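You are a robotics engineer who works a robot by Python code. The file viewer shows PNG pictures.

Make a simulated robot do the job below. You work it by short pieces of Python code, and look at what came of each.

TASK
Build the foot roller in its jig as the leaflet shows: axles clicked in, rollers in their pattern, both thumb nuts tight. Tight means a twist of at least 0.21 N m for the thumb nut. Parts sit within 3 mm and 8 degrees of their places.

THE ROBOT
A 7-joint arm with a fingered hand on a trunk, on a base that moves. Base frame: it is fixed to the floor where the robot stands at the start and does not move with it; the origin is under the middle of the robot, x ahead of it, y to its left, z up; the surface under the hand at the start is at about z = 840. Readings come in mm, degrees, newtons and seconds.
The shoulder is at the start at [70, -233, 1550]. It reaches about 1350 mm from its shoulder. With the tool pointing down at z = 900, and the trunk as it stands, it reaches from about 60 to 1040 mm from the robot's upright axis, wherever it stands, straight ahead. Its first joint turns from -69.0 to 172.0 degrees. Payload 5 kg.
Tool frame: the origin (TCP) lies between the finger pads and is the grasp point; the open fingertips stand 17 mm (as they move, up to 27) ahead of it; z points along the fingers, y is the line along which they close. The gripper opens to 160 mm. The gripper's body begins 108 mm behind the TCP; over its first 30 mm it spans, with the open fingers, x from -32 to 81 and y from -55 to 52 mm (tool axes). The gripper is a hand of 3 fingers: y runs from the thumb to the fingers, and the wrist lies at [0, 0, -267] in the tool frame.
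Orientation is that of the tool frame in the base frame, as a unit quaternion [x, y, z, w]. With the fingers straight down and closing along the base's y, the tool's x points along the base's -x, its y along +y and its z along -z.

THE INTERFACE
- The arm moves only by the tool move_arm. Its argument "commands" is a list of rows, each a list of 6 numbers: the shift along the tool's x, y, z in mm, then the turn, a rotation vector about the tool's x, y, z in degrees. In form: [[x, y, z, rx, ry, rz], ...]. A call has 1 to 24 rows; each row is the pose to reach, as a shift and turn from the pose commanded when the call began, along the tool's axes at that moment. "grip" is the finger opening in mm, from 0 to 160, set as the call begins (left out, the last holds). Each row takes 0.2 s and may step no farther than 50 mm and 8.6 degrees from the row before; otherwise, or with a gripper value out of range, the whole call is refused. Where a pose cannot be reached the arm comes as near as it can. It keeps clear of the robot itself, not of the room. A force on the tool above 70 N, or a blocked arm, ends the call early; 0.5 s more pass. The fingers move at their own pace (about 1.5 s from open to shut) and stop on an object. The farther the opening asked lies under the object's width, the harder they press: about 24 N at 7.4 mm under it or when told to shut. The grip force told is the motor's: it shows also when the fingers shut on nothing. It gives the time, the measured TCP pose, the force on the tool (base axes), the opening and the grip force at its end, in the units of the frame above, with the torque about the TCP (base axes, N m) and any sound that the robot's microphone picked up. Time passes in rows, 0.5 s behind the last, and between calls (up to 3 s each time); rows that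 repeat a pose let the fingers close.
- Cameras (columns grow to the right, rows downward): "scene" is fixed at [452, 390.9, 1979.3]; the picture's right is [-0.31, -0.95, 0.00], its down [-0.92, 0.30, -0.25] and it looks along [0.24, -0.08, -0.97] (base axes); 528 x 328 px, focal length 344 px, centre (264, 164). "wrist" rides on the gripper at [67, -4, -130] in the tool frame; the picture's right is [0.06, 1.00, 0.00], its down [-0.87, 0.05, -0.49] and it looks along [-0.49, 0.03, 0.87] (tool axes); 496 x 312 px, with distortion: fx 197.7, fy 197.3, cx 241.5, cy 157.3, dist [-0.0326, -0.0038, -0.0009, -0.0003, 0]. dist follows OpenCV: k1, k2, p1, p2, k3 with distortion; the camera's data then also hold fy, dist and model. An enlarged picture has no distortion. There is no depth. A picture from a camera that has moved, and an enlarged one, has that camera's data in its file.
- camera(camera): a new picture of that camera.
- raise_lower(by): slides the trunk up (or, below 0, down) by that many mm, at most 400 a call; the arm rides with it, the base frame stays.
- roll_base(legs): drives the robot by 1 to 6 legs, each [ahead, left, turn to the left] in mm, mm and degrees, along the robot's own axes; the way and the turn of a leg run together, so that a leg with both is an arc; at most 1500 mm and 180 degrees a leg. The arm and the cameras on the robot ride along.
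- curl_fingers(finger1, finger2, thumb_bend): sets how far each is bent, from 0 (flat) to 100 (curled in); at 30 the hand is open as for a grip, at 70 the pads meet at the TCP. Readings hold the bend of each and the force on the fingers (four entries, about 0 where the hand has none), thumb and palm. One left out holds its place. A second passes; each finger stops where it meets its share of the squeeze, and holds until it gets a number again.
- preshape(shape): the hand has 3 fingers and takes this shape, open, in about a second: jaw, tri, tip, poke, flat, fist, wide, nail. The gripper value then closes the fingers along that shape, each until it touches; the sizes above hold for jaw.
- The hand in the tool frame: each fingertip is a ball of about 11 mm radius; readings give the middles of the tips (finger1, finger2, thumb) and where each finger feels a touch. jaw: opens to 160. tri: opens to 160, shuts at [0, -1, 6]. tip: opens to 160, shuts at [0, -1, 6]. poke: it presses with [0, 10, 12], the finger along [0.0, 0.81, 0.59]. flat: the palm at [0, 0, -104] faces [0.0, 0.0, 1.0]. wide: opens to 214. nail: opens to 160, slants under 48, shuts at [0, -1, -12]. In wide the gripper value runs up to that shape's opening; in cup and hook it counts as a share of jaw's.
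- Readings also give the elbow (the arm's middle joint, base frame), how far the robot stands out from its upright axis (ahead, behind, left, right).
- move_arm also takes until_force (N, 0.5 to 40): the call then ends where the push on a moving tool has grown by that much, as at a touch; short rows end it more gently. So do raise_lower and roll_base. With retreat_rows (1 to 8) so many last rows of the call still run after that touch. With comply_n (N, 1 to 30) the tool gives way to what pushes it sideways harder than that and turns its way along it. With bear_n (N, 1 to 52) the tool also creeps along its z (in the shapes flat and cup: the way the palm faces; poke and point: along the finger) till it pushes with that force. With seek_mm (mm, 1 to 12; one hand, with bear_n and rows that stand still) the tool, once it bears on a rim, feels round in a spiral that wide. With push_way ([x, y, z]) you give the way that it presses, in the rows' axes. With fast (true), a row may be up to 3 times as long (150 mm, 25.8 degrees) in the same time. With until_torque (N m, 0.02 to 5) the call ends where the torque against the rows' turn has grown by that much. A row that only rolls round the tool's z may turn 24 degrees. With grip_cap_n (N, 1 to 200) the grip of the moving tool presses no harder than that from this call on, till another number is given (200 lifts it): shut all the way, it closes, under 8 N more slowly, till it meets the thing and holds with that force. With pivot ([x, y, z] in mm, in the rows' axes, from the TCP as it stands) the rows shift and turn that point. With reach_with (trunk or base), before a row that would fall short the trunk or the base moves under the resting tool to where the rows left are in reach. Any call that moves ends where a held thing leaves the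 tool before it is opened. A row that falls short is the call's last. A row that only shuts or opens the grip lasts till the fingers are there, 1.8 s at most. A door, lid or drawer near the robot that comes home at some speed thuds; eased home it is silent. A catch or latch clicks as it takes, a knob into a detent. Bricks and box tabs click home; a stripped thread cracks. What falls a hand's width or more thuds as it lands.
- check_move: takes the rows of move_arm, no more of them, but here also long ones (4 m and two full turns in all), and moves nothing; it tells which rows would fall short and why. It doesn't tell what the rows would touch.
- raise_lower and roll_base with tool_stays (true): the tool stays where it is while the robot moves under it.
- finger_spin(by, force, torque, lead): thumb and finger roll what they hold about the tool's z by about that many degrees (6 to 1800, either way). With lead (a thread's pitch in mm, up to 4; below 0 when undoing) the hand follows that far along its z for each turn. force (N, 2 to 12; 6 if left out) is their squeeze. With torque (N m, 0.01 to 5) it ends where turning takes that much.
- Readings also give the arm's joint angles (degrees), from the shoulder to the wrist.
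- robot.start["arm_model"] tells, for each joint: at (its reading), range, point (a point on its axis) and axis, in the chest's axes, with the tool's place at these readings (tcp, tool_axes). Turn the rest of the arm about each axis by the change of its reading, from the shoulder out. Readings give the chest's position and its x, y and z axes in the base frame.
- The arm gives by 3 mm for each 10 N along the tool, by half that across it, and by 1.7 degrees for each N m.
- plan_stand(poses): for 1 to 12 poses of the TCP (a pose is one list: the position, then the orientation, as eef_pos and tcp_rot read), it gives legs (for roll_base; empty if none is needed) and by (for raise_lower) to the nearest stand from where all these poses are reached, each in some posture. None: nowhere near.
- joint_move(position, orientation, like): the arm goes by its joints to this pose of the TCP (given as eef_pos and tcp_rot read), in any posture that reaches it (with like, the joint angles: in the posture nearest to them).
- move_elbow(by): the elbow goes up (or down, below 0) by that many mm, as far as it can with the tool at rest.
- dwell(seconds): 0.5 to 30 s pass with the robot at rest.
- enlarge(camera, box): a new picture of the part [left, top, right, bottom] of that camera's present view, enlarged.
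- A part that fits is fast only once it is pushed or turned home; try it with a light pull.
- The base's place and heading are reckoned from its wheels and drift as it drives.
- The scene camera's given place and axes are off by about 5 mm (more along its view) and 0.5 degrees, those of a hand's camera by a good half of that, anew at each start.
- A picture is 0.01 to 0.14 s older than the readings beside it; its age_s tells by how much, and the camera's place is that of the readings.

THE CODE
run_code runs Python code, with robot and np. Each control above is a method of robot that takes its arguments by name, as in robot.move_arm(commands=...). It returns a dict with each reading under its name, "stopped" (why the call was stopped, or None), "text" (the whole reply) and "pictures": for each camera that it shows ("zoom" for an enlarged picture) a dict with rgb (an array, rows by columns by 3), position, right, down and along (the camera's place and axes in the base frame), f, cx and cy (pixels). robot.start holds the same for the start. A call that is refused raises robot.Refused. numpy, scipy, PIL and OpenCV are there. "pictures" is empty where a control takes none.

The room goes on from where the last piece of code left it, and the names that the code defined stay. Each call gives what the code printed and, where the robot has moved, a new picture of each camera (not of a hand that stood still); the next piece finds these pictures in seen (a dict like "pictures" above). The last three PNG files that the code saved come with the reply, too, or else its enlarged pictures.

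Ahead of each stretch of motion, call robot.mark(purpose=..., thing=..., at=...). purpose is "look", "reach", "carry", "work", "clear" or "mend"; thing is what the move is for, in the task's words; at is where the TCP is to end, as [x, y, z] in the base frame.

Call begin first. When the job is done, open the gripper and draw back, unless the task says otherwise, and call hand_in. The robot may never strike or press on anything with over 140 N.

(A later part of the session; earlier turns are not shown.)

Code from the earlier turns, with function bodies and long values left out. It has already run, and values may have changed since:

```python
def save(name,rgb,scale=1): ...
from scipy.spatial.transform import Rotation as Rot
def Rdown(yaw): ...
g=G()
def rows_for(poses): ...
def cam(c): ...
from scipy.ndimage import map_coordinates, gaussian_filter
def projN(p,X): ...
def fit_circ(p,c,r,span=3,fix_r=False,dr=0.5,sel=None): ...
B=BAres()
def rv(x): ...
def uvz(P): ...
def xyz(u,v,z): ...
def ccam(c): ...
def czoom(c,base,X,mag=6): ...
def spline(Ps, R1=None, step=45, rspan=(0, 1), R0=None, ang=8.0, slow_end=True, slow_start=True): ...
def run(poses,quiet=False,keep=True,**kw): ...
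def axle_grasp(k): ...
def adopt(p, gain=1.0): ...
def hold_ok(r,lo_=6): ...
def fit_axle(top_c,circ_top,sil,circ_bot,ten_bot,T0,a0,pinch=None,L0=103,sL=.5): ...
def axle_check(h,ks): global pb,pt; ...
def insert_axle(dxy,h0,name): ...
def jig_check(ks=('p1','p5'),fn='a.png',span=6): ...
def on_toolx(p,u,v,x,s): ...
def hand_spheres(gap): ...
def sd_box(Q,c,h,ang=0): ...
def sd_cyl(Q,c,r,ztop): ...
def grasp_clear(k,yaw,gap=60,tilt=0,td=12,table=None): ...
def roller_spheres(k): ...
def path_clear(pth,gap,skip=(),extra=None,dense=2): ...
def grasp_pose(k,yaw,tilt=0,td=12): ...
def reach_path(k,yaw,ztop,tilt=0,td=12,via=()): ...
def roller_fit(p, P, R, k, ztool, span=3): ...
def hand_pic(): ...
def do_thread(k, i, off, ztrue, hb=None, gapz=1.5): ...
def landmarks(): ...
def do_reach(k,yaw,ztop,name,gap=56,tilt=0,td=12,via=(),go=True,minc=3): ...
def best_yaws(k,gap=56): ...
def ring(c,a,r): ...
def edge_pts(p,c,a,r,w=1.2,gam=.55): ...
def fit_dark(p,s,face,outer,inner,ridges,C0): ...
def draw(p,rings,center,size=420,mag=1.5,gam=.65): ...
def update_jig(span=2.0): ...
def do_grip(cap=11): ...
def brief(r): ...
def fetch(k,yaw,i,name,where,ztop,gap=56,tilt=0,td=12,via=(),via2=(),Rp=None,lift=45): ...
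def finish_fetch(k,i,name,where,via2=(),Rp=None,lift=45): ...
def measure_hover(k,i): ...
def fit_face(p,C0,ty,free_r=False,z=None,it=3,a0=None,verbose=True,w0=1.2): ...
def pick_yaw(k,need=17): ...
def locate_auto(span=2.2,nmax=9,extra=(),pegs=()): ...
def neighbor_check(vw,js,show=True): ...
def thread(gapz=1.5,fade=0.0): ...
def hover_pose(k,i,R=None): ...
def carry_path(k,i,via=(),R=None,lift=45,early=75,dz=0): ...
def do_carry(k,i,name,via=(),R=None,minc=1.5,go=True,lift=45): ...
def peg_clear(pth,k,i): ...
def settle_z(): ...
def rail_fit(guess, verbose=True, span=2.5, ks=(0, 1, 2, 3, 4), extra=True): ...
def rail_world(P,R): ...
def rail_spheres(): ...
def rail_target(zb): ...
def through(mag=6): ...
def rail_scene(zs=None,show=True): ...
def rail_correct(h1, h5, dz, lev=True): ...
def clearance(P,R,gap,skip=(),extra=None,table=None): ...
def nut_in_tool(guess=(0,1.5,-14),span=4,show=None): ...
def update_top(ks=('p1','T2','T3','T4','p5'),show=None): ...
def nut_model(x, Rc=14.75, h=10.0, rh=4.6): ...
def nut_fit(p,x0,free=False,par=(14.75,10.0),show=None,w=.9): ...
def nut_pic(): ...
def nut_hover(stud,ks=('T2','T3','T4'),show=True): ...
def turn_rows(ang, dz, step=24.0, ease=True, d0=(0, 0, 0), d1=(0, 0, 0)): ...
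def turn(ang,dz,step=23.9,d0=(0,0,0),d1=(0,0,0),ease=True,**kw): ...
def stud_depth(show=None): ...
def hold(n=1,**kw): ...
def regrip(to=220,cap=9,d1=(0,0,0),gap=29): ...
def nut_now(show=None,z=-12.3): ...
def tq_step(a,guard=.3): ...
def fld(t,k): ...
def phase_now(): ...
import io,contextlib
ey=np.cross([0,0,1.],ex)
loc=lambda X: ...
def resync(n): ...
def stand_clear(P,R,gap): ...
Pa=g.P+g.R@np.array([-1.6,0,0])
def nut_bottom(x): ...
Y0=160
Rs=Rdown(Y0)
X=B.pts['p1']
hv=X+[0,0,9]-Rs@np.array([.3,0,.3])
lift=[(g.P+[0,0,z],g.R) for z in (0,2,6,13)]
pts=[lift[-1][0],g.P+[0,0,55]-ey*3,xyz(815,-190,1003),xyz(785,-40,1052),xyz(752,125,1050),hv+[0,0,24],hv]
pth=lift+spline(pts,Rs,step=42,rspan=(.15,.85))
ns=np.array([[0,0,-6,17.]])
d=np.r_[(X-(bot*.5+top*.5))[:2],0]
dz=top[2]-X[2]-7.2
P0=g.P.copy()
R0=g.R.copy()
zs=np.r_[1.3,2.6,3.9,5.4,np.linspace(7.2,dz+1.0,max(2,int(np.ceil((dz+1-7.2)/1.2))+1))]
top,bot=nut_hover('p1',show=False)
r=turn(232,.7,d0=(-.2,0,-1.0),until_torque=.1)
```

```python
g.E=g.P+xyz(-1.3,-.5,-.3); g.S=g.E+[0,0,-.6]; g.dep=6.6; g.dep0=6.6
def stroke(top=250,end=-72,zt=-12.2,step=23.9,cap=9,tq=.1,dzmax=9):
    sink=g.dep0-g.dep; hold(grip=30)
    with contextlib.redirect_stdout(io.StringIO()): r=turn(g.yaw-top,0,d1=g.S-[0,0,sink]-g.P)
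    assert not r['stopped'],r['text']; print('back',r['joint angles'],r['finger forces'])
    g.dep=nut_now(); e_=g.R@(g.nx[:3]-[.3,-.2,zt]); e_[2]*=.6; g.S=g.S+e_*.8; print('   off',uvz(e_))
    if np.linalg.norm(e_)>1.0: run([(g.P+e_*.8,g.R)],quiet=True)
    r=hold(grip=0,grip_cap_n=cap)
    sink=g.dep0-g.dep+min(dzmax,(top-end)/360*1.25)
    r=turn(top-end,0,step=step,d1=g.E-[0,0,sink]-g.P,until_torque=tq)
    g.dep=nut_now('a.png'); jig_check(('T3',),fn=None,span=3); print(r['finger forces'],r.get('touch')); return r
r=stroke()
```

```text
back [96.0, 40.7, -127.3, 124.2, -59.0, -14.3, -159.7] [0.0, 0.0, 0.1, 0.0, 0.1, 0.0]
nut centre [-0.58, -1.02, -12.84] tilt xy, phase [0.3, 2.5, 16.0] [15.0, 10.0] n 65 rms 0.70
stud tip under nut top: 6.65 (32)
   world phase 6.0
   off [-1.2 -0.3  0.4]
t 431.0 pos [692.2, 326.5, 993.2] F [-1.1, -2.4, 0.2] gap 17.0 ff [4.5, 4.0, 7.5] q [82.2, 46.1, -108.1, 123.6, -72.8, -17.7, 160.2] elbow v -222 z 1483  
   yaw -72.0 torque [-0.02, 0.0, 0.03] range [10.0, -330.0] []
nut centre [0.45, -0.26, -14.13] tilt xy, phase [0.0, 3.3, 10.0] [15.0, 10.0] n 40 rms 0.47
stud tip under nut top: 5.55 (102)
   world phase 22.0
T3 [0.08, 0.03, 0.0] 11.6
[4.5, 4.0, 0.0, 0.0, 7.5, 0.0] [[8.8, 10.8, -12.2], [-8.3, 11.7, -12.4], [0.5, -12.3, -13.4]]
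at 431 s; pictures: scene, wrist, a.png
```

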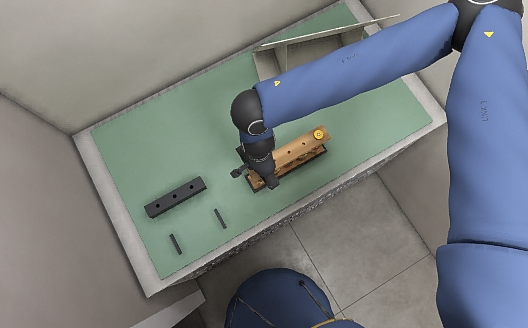

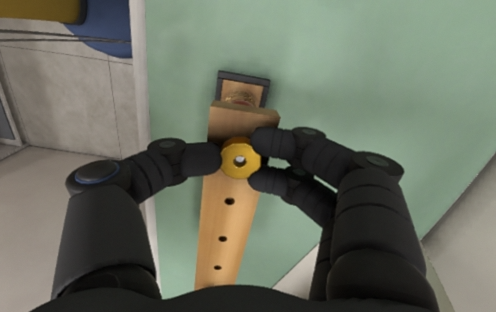

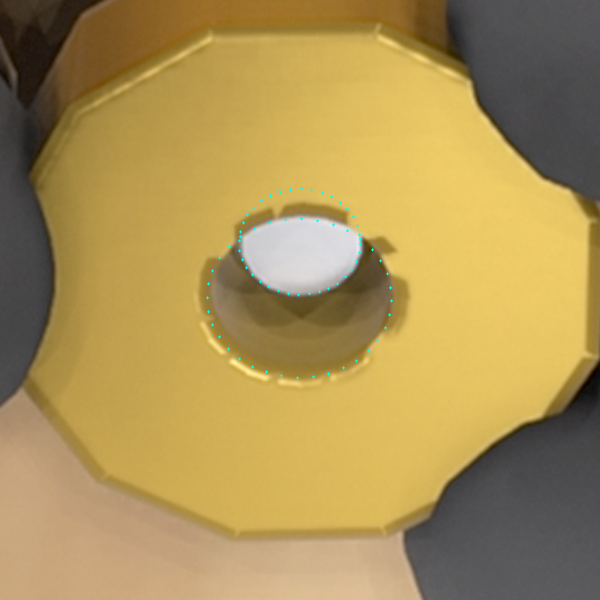

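```python
g.E=g.E+xyz(-.2,-.5,1.0)
r=stroke(); assert not r['stopped']
if g.nx[2]<-13.2: g.E=g.E+[0,0,.6]
r=stroke()
```

```text
back [95.9, 40.7, -127.4, 124.4, -59.0, -14.6, -159.6] [0.1, 0.0, 0.0, 0.0, 0.0, 0.0]
nut centre [0.19, -0.5, -13.61] tilt xy, phase [1.1, 2.2, 3.0] [15.0, 10.0] n 64 rms 0.61
stud tip under nut top: 5.60 (53)
   world phase 23.0
   off [-0.3  0.1  0.8]
t 440.7 pos [693.1, 325.2, 991.9] F [-0.5, -0.9, 0.1] gap 15.7 ff [4.4, 4.5, 7.5] q [82.1, 46.0, -108.1, 123.4, -72.9, -17.7, 160.3] elbow v -219 z 1483  
   yaw -72.0 torque [0.01, -0.02, 0.0] range [10.0, -330.0] []
nut centre [0.7, -0.94, -14.23] tilt xy, phase [-0.7, 2.5, 24.0] [15.0, 10.0] n 39 rms 0.23
stud tip under nut top: 4.40 (117)
   world phase 6.0
T3 [-0.32, -0.03, 0.0] 11.6
[4.4, 4.5, 0.1, 0.0, 7.5, 0.0] [[8.8, 9.7, -12.0], [-8.5, 10.1, -12.1], [-0.7, -13.8, -13.0]]
back [95.4, 41.0, -126.8, 124.2, -59.4, -14.7, -159.8] [0.0, 0.1, 0.0, 0.0, 0.1, 0.0]
nut centre [0.37, -0.15, -12.62] tilt xy, phase [0.6, 2.2, 16.4] [15.0, 10.0] n 68 rms 0.75
stud tip under nut top: 4.45 (84)
   world phase 6.4
   off [0.1 0.  0.3]
t 450.7 pos [691.6, 325.6, 990.9] F [-0.9, -3.0, 0.9] gap 16.1 ff [4.4, 5.3, 8.5] q [81.7, 45.9, -107.6, 123.5, -73.4, -18.1, 160.8] elbow v -220 z 1481  
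   yaw -72.0 torque [0.0, -0.02, 0.03] range [10.0, -330.0] []
nut centre [0.07, 0.07, -12.21] tilt xy, phase [-0.2, 3.7, 8.2] [15.0, 10.0] n 41 rms 0.24
stud tip under nut top: 3.20 (137)
   world phase 20.2
T3 [0.08, 0.01, 0.0] 11.5
[4.4, 5.3, 0.0, 0.0, 8.5, 0.0] [[8.0, 11.0, -12.6], [-8.3, 12.2, -12.2], [0.2, -13.1, -13.3]]
at 451 s; pictures: scene, wrist, a.png
```

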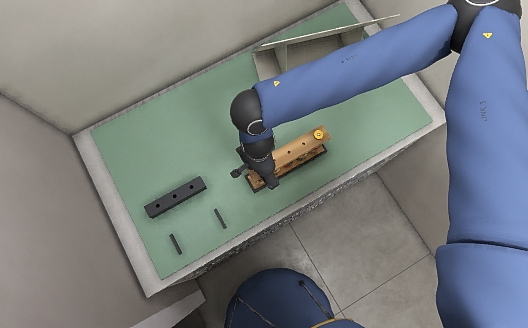

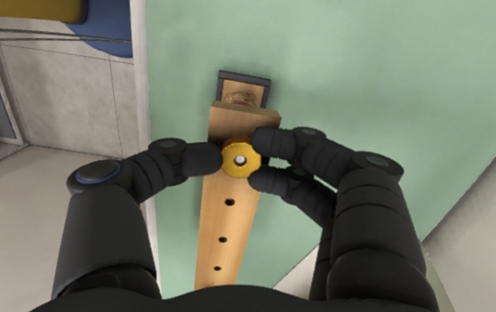

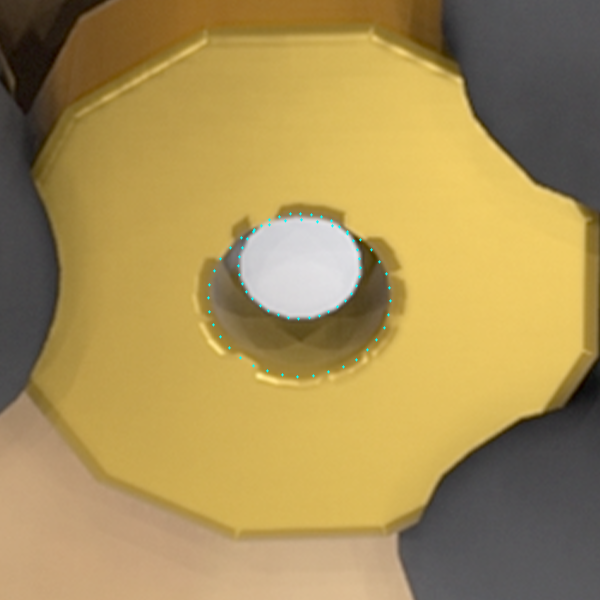

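```python
g.E=g.E+xyz(0,-.3,0)
r=stroke(zt=-11.8,step=20,dzmax=.8)
```

```text
back [95.3, 40.9, -126.7, 124.1, -59.6, -14.6, -159.9] [0.0, 0.1, 0.0, 0.0, 0.0, 0.0]
nut centre [0.26, -0.27, -12.48] tilt xy, phase [0.2, 2.4, 2.3] [15.0, 10.0] n 64 rms 0.72
stud tip under nut top: 3.30 (89)
   world phase 22.3
   off [-0.1 -0.   0.4]
t 461.2 pos [692.4, 325.5, 990.9] F [-1.6, 1.0, -0.4] gap 15.9 ff [6.7, 4.4, 8.6] q [82.0, 46.0, -108.1, 123.5, -72.8, -18.2, 158.6] elbow v -221 z 1484 STOPPED stopped in row 18: the torque grew by the amount asked; the commanded pose is now the measured one 
   yaw -70.6 torque [0.02, -0.01, 0.12] range [10.0, -330.0] []
nut centre [-0.45, 0.53, -11.42] tilt xy, phase [-0.4, 3.9, 12.4] [15.0, 10.0] n 40 rms 0.27
stud tip under nut top: 2.60 (139)
   world phase 23.0
T3 [0.99, -0.07, 0.0] 11.6
[6.7, 4.4, 0.0, 0.0, 8.6, 0.0] [[9.8, 11.8, -12.9], [-9.9, 12.2, -11.8], [1.5, -12.9, -13.2]]
at 461 s; pictures: scene, wrist, a.png
```

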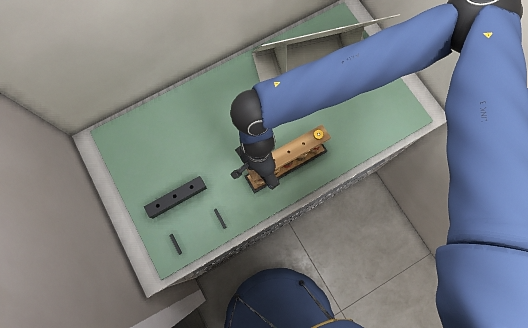

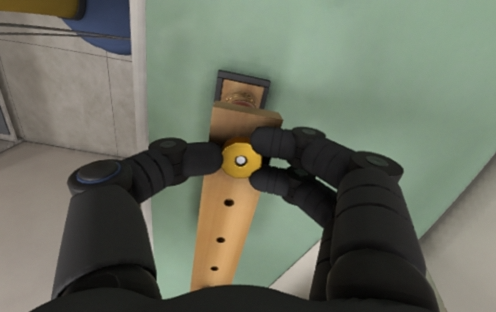

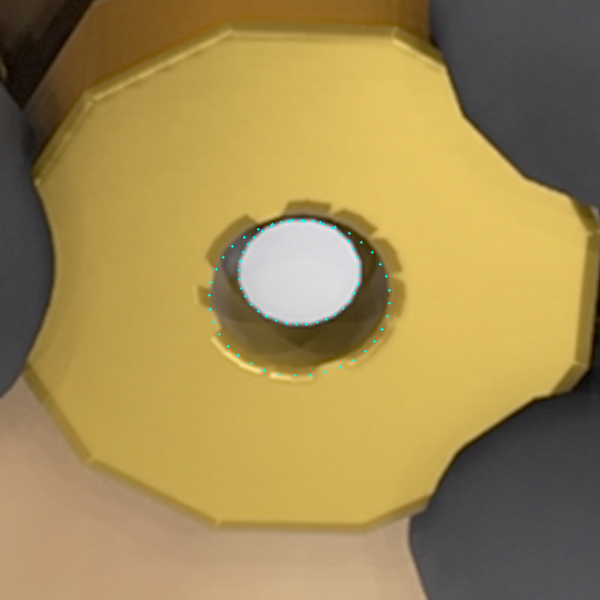

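```python
hold(grip=31)
r=turn(g.yaw-5,0,d1=xyz(-1.0,.3,-.3)); print(r['finger forces'])
h=nut_now(); e_=g.R@(g.nx[:3]-[.4,-.2,-12.4]); print('off',uvz(e_))
top,bot=nut_hover('p1',show=False); jig_check(('T3','T4'),fn=None,span=3)
```

```text
t 465.3 pos [690.8, 325.9, 994.3] F [-0.5, -0.2, 0.2] gap 30.9 ff [0.1, 0.0, 0.1] q [85.3, 45.4, -112.0, 124.1, -70.3, -17.1, 83.9] elbow v -215 z 1501  
   yaw 5.0 torque [0.0, 0.0, 0.0] range [90.0, -260.0] []
[0.1, 0.0, 0.0, 0.0, 0.1, 0.0]
nut centre [-0.74, -1.64, -9.65] tilt xy, phase [-0.2, 0.4, 29.1] [15.0, 10.0] n 61 rms 0.30
stud tip under nut top: 1.90 (104)
   world phase 24.1
off [ 1.  -1.6 -2.8]
T2 [3.04, -4.49] 3.9; T3 [-0.74, -0.63] 9.5; T4 [-0.9, -0.54] 12.1; view [0.55, 0.67, -0.01, 0.0, -0.01, 0.04] res [0.1, -0.3, -0.0, 0.5]
nut centre [-0.73, -1.64, -9.66] tilt xy, phase [-0.3, 0.4, 29.1] [15.0, 10.0] n 61 rms 0.26
tool [693.4 326.7 993.9] cmd [691.4 325.2 989.8] top-stud [0.1 0.1 2.2] bottom-stud [  0.8   0.2 -11.8]
T3 [-0.57, 0.01, 0.0] 11.5
T4 [-0.8, -0.07, 0.0] 11.6
at 465 s; pictures: scene, wrist, 1271_zoom.png, 1273_zoom.png, 1274_zoom.png
```

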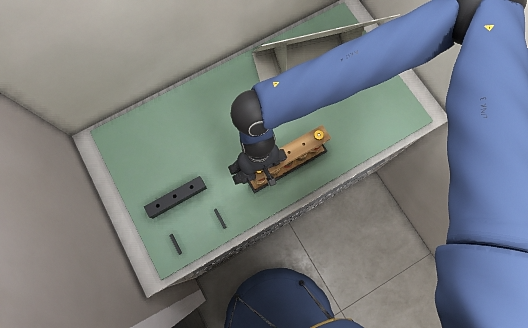

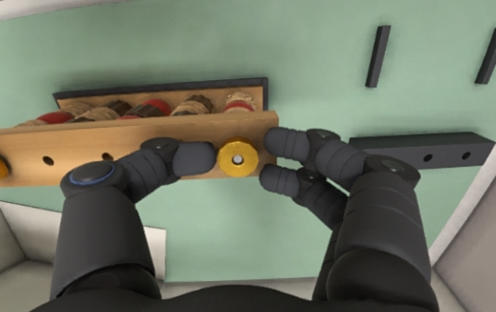

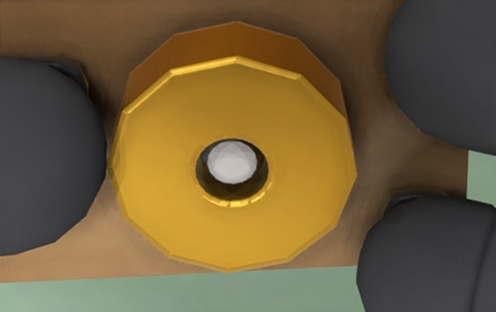

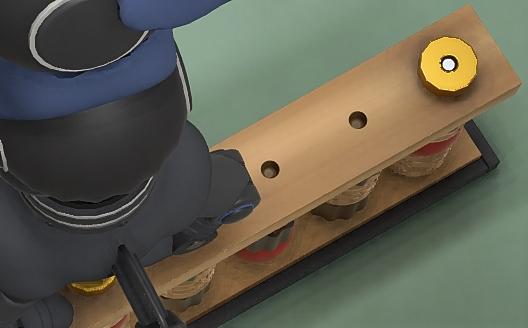

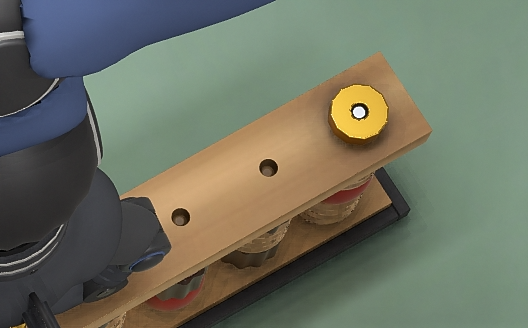

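```python
d=e_*.92; r=run([(g.P+d*.6,g.R),(g.P+d,g.R)],quiet=True)
r=hold(5,grip=0,grip_cap_n=200); print(r['t'],r['wrist_torque'],r['ft_force'],r['grasp_force'],r['finger forces'],r.get('touch'),phase_now())
for i in range(9):
    with contextlib.redirect_stdout(io.StringIO()): r=turn(4.0,0,step=2.5,ease=False)
    print(r['t'],round(g.yaw,1),r['wrist_torque'],r['ft_force'],r['finger forces'],[round(t[2]) for t in r['touch']],phase_now(),r['stopped'])
    if r['wrist_torque'][2]>=.27 or r['stopped']: break
jig_check(('T3','T4'),fn=None,span=3)
```

```text
467.9 [0.04, -0.03, -0.03] [-0.1, -2.1, 0.8] 23.9 [9.9, 10.8, 0.0, 0.0, 21.7, 0.1] [[10.7, 12.2, -11.9], [-10.9, 12.0, -11.4], [-0.7, -14.1, -13.8]] ([0.3, 0.5, -12.5], np.float64(29.0), np.float64(24.0))
468.8 1.0 [0.07, -0.03, 0.03] [-0.5, -2.0, -0.8] [10.8, 10.1, 0.0, 0.0, 20.9, 0.0] [-13, -12, -12] ([0.4, 0.3, -12.6], np.float64(25.2), np.float64(24.2)) None
469.4 -3.0 [0.03, -0.04, 0.05] [-1.3, -2.0, 1.1] [12.0, 10.2, 0.1, 0.0, 18.9, 0.0] [-13, -13, -14] ([0.6, 0.4, -12.7], np.float64(21.8), np.float64(24.8)) None
470.1 -7.0 [0.05, -0.01, 0.05] [-0.4, 0.1, -0.6] [12.1, 11.6, 0.0, 0.1, 18.7, 0.0] [-13, -12, -14] ([-0.0, 0.3, -12.8], np.float64(16.9), np.float64(23.9)) None
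470.7 -11.0 [-0.01, -0.03, 0.13] [-0.4, 0.3, 0.1] [12.5, 12.4, 0.0, 0.1, 19.0, 0.0] [-12, -12, -14] ([0.4, 0.3, -14.6], np.float64(13.0), np.float64(24.0)) None
471.3 -15.0 [-0.01, 0.01, 0.14] [-1.3, -0.9, -0.4] [12.8, 12.3, 0.0, 0.1, 18.3, 0.0] [-13, -12, -14] ([-0.4, 0.5, -13.2], np.float64(11.5), np.float64(26.5)) None
472.0 -19.0 [-0.03, -0.03, 0.14] [-1.9, 1.6, 1.0] [13.5, 12.5, 0.0, 0.0, 17.6, 0.0] [-13, -12, -14] ([-0.6, 0.6, -13.0], np.float64(10.0), np.float64(29.0)) None
472.8 -23.0 [-0.02, -0.02, 0.2] [-1.7, 1.8, -0.2] [13.2, 12.7, 0.0, 0.1, 18.1, 0.1] [-12, -13, -14] ([-0.6, 0.6, -13.0], np.float64(8.2), np.float64(1.2)) None
473.4 -27.0 [-0.02, 0.0, 0.22] [-1.5, 1.4, -1.3] [12.9, 12.8, 0.1, 0.0, 18.4, 0.1] [-12, -12, -14] ([-0.6, 0.6, -13.0], np.float64(7.8), np.float64(4.8)) None
474.0 -31.0 [-0.01, -0.02, 0.25] [-1.6, 2.0, 0.3] [13.7, 12.7, 0.1, 0.0, 17.8, 0.1] [-13, -12, -14] ([-0.5, 0.6, -13.2], np.float64(5.5), np.float64(6.5)) None
T3 [1.01, -0.39, 0.0] 11.6
T4 [0.78, -0.46, 0.0] 11.4
at 474 s; pictures: scene, wrist, 1296_zoom.png, 1298_zoom.png, 1299_zoom.png
```

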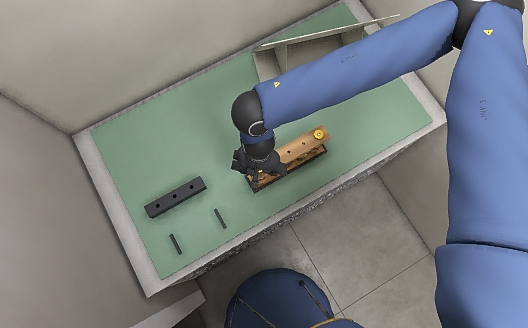

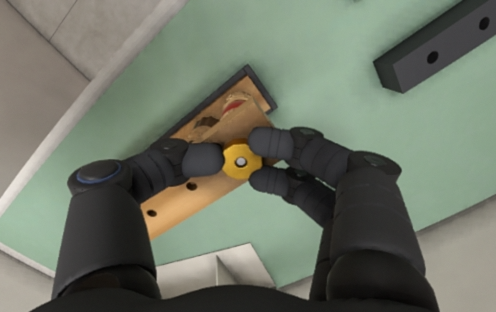

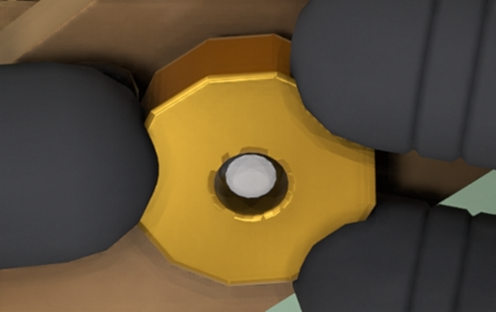

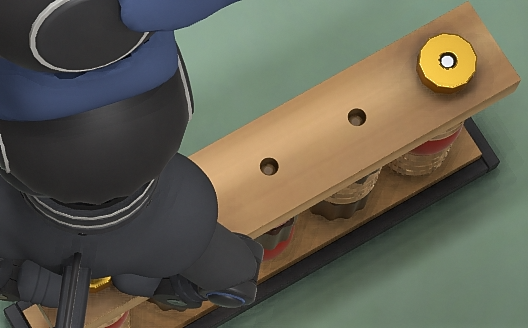

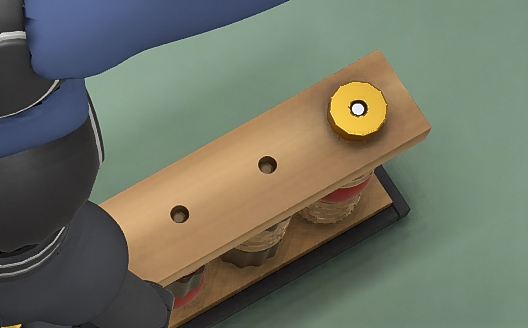

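```python
for i in range(3):
    with contextlib.redirect_stdout(io.StringIO()): r=turn(4.0,0,step=2.5,ease=False)
    print(r['t'],round(g.yaw,1),r['wrist_torque'],r['ft_force'],r['finger forces'],[round(t[2]) for t in r['touch']],phase_now(),r['stopped'])
    if r['wrist_torque'][2]>=.275 or r['wrist_torque'][2]<.19 or r['stopped']: break
T=[]
for i in range(3):
    r=robot.dwell(seconds=.5); T.append(r['wrist_torque'][2])
print(T,np.mean(T),phase_now()); print([l for t in g.log[-40:] for l in t.split('\n') if 'sound' in l or 'crack' in l or 'hear' in l])
```

```text
474.8 -35.0 [0.0, -0.02, 0.21] [-1.6, 2.4, 0.0] [14.3, 13.0, 0.0, 0.0, 18.4, 0.0] [-14, -11, -14] ([-0.7, 0.6, -13.1], np.float64(5.2), np.float64(10.2)) None
475.7 -39.0 [-0.02, -0.03, 0.24] [-1.1, -0.1, -0.7] [13.5, 13.0, 0.0, 0.0, 19.7, 0.1] [-13, -12, -14] ([-1.2, 0.6, -11.8], np.float64(4.8), np.float64(13.8)) None
476.6 -43.0 [0.0, -0.05, 0.25] [-2.4, 1.6, 0.6] [14.5, 13.1, 0.1, 0.0, 19.3, 0.1] [-12, -12, -14] ([-1.2, 0.7, -11.8], np.float64(3.7), np.float64(16.7)) None
[0.27, 0.25, 0.26] 0.26 ([-1.2, 0.7, -11.7], np.float64(3.5), np.float64(16.5))
[]
at 478 s; pictures: scene, wrist, 1304_zoom.png, 1306_zoom.png, 1310_zoom.png
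```

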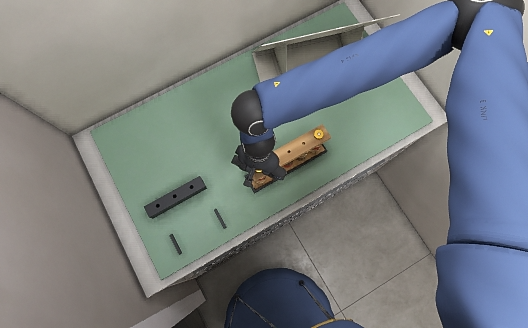

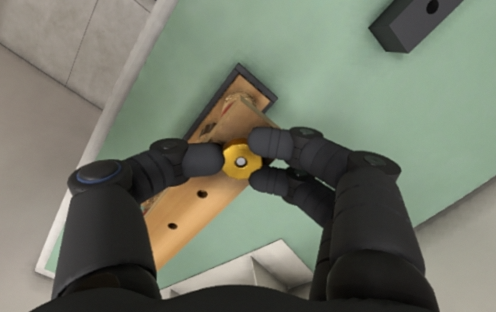

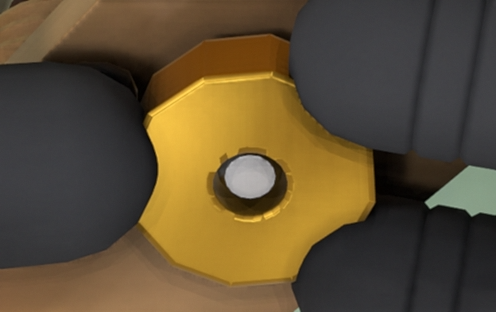

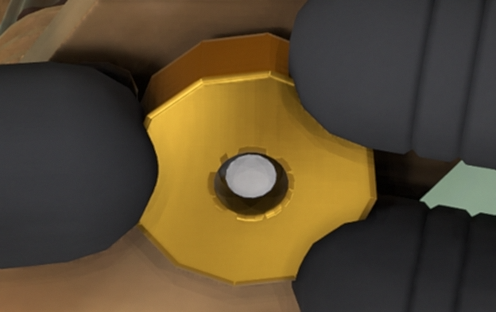

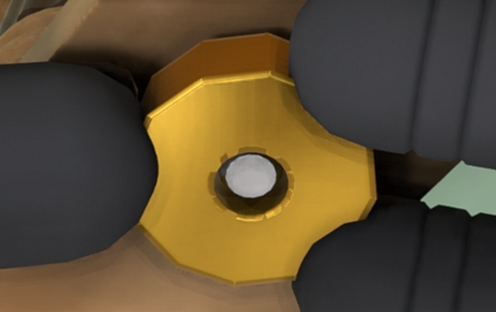

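```python
with contextlib.redirect_stdout(io.StringIO()): r=turn(6.0,0,step=2.5,ease=False)
print(r['t'],round(g.yaw,1),r['wrist_torque'],r['ft_force'],r['finger forces'],[round(t[2]) for t in r['touch']],phase_now(),r['stopped'])
T=[r['wrist_torque'][2]]
for i in range(2):
    r=robot.dwell(seconds=.5); T.append(r['wrist_torque'][2])
print(T,np.mean(T),phase_now())
def scene_phase(X,show=None):
    Sc=ccam('scene'); q=czoom('scene',Sc,X); c_,r_,s=fit_circ(q,X,14.3,span=2.5,dr=.6)
    img=[gaussian_filter(np.asarray(q['rgb'],float)[...,k],0.7) for k in range(3)]; A=np.radians(np.arange(0,360,2.)); rs=np.arange(13.2,16,.05); D=np.c_[np.cos(A),np.sin(A),0*A]
    prof=np.array([[map_coordinates(i_,projN(q,c_+D*r)[:,::-1].T,order=1) for i_ in img] for r in rs]); gr=np.linalg.norm(prof[2:]-prof[:-2],axis=1); re=rs[1:-1][gr.argmax(0)]
    z=((re-re.mean())*np.exp(12j*A)).mean(); print('centre',uvz(c_),'corner azimuth %.1f amp %.2f'%(np.degrees(np.angle(z))/12%30,2*abs(z)))
    if show: save(show,draw(q,[(c_+15*np.array([np.cos(a),np.sin(a),0]),[0,0,1],.05) for a in np.angle(z)/12+np.arange(12)*np.pi/6],c_,size=500,mag=6,gam=1))
scene_phase(B.pts['N5']+xyz(.5,0,0),'a.png')
```

```text
478.9 -49.0 [-0.03, 0.03, 0.29] [-1.7, 0.8, -1.0] [14.7, 13.0, 0.0, 0.1, 19.5, 0.0] [-13, -13, -14] ([-0.7, 0.5, -13.0], np.float64(18.5), np.float64(7.5)) None
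[0.29, 0.27, 0.28] 0.28 ([-0.9, 0.5, -12.6], np.float64(13.4), np.float64(2.4))
centre [ 745.9  -34.2 1003.3] corner azimuth 19.2 amp 0.14
at 480 s; pictures: scene, wrist, a.png
```

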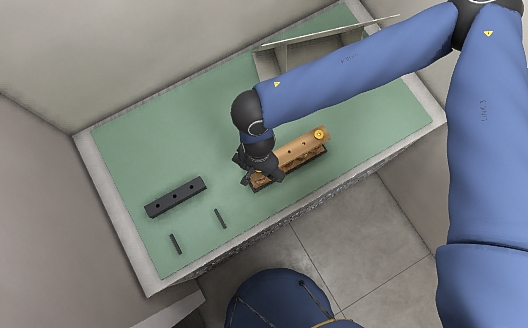

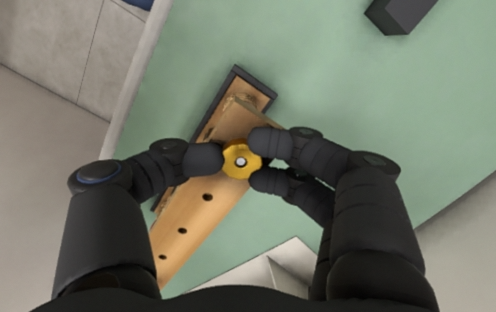

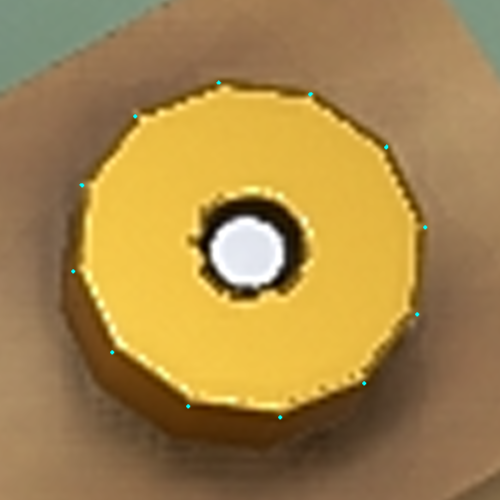

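```python
resync(4)
end=xyz(640,45,1085); Re=Rdown(12)
pts=[g.P,g.P+[0,0,42],xyz(715,145,1068),end]
pth=spline(pts,Re,step=36,rspan=(.2,1))
t=robot.check_move(commands=rows_for(pth))['text']; print(t,[clearance(P_,R_,90) for P_,R_ in pth]); assert 'every row' in t
robot.mark(purpose='clear',thing='finished foot roller',at=end.round().tolist())
r=hold(grip=40); print(r['wrist_torque'],r['finger forces'],phase_now())
r=run(pth,grip=120)
Sc=ccam('scene'); save('a.png',czoom('scene',Sc,B.pts['A3']-[0,0,45],4.5)['rgb'],2.2)
Wc=ccam('wrist'); save('b.png',czoom('wrist',Wc,B.pts['A3']-[0,0,55],2.2)['rgb'],2.4)
```

```text
z axis [0.0042, 0.0012, -1.0] P [692.7 323.1 990. ] was [692.6 324.  987.3]
every row is in reach
fingertips at the last pose, as now bent (base frame): [[599.0, 189.0, 1099.0], [628.0, 198.0, 1099.0], [621.0, 157.0, 1101.0]] [(15.1, 'top'), (39.3, 'top'), (49.5, 'peg1'), (52.7, 'peg1'), (57.8, 'peg1'), (65.9, 'peg1'), (78.4, 'top'), (85.6, 'top'), (95.1, 'top'), (102.0, 'top')]
[0.01, 0.0, -0.02] [0.0, 0.1, 0.0, 0.1, 0.0, 0.0] ([-0.8, -0.8, -9.3], np.float64(0.5), np.float64(19.5))
t 483.8 pos [617.7, 178.4, 1086.3] F [1.4, 0.1, 0.5] gap 119.8 ff [0.0, 0.0, 0.1] q [99.7, 64.9, -119.6, 140.3, -73.6, -13.3, 72.6] elbow v -337 z 1576  
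   err [0.7 2.4 1.3] [-0.23, -0.02, 0.29]
at 484 s; pictures: scene, wrist, a.png, b.png
```

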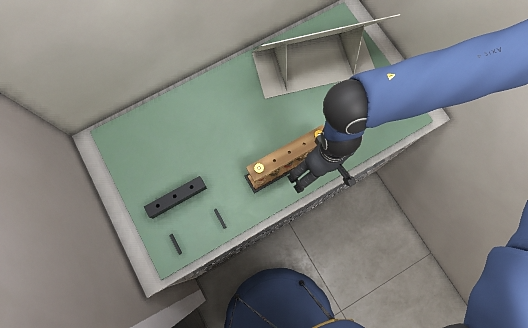

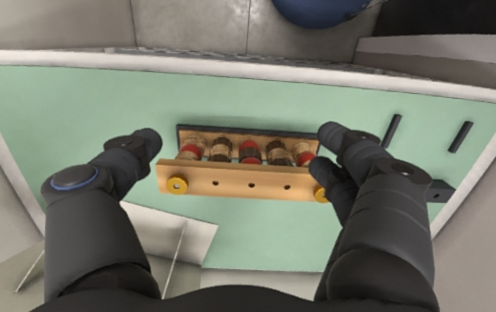

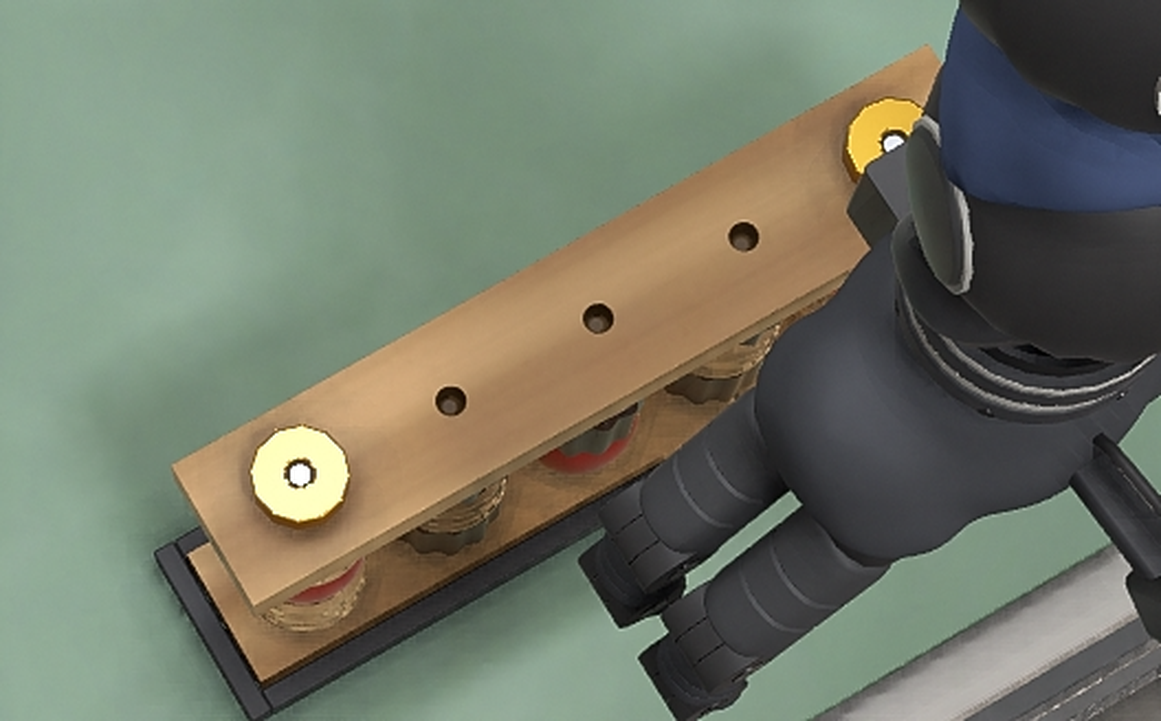

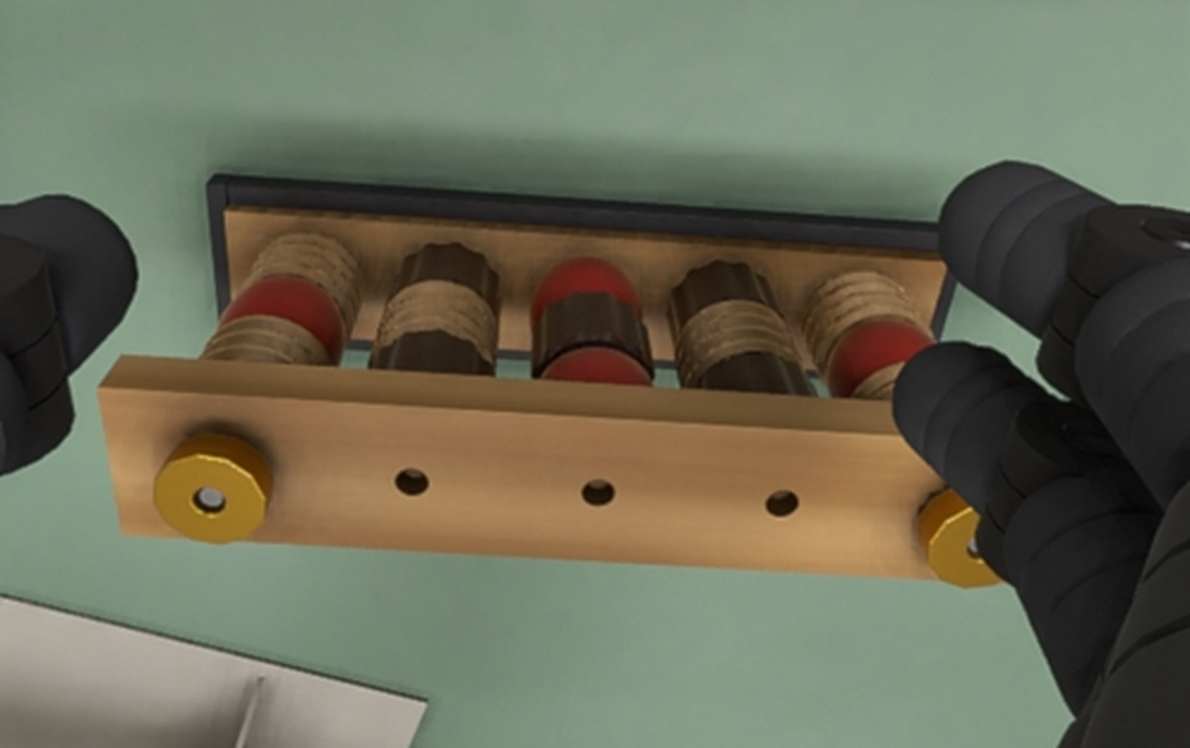

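```python
jig_check(('p1','T2','T3','T4'),fn=None,span=3); print({k:uvz(B.pts[k]).round(1).tolist() for k in ('p1','T2','T3','T4','h2','h3','h4')})
a=np.asarray(robot.start['pictures']['scene']['rgb']); b=np.asarray(cam('scene')['rgb'])
save('a.png',np.vstack([a,b]),2)
```

```text
p1 [-0.08, -1.12, 0.0] 14.7
T2 [-0.3, -1.04, 0.0] 11.8
T3 [-0.54, -0.99, 0.0] 11.1
T4 [-0.78, -1.03, 0.0] 11.2
{'p1': [746.2, 174.7, 1001.4], 'T2': [746.0, 122.3, 989.2], 'T3': [746.2, 70.3, 989.2], 'T4': [746.4, 18.3, 989.2], 'h2': [745.0, 122.3, 867.8], 'h3': [745.0, 70.3, 867.8], 'h4': [744.9, 18.3, 867.8]}
at 484 s; pictures: a.png
```

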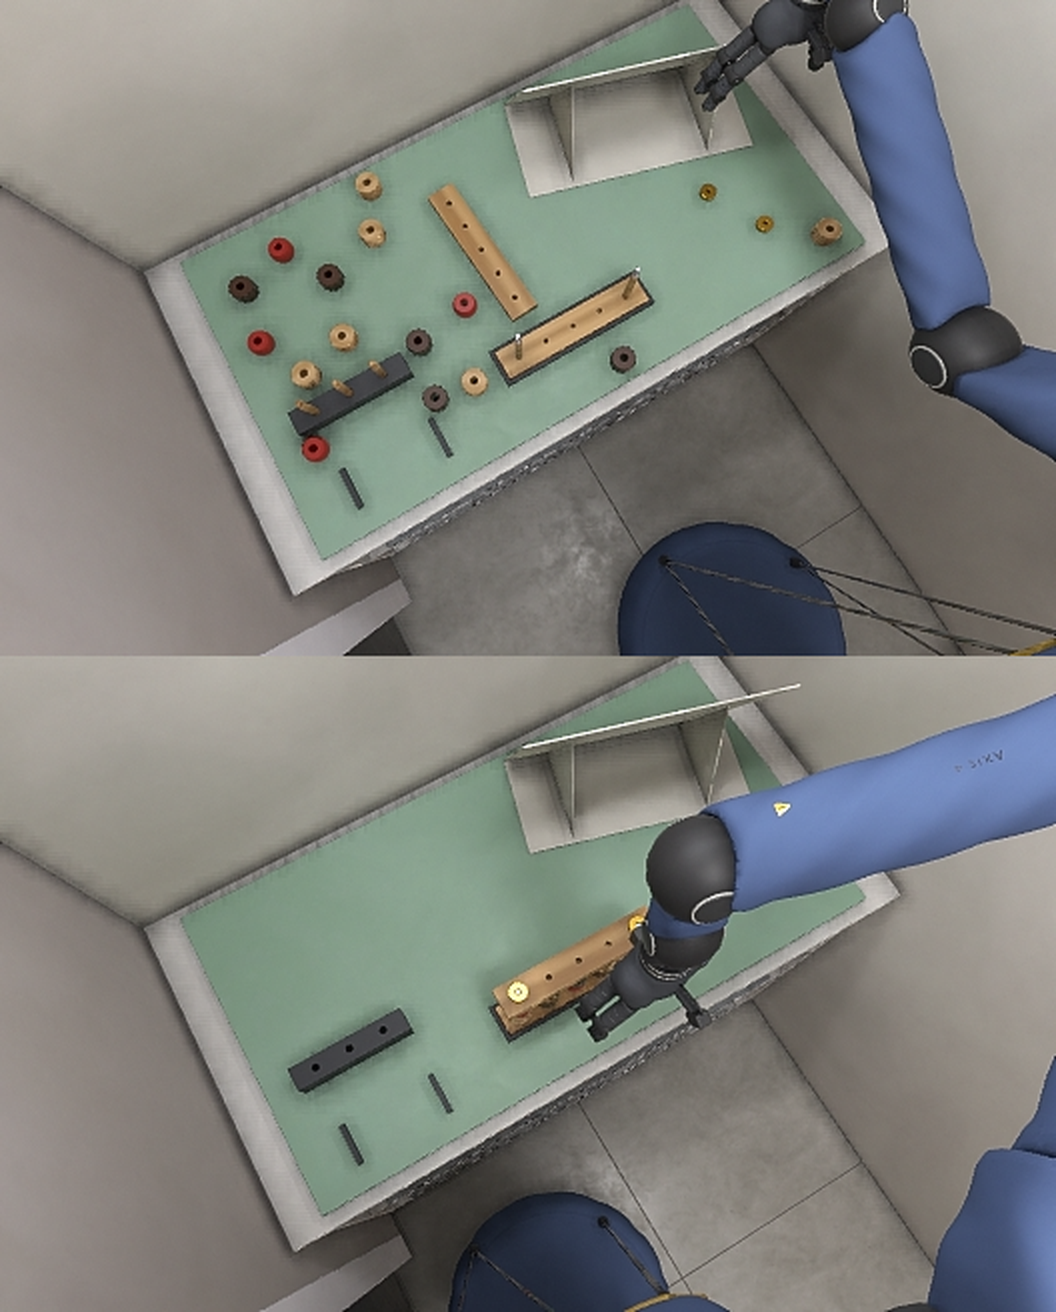

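Request:
hand_in()

```text
Handed in.
```

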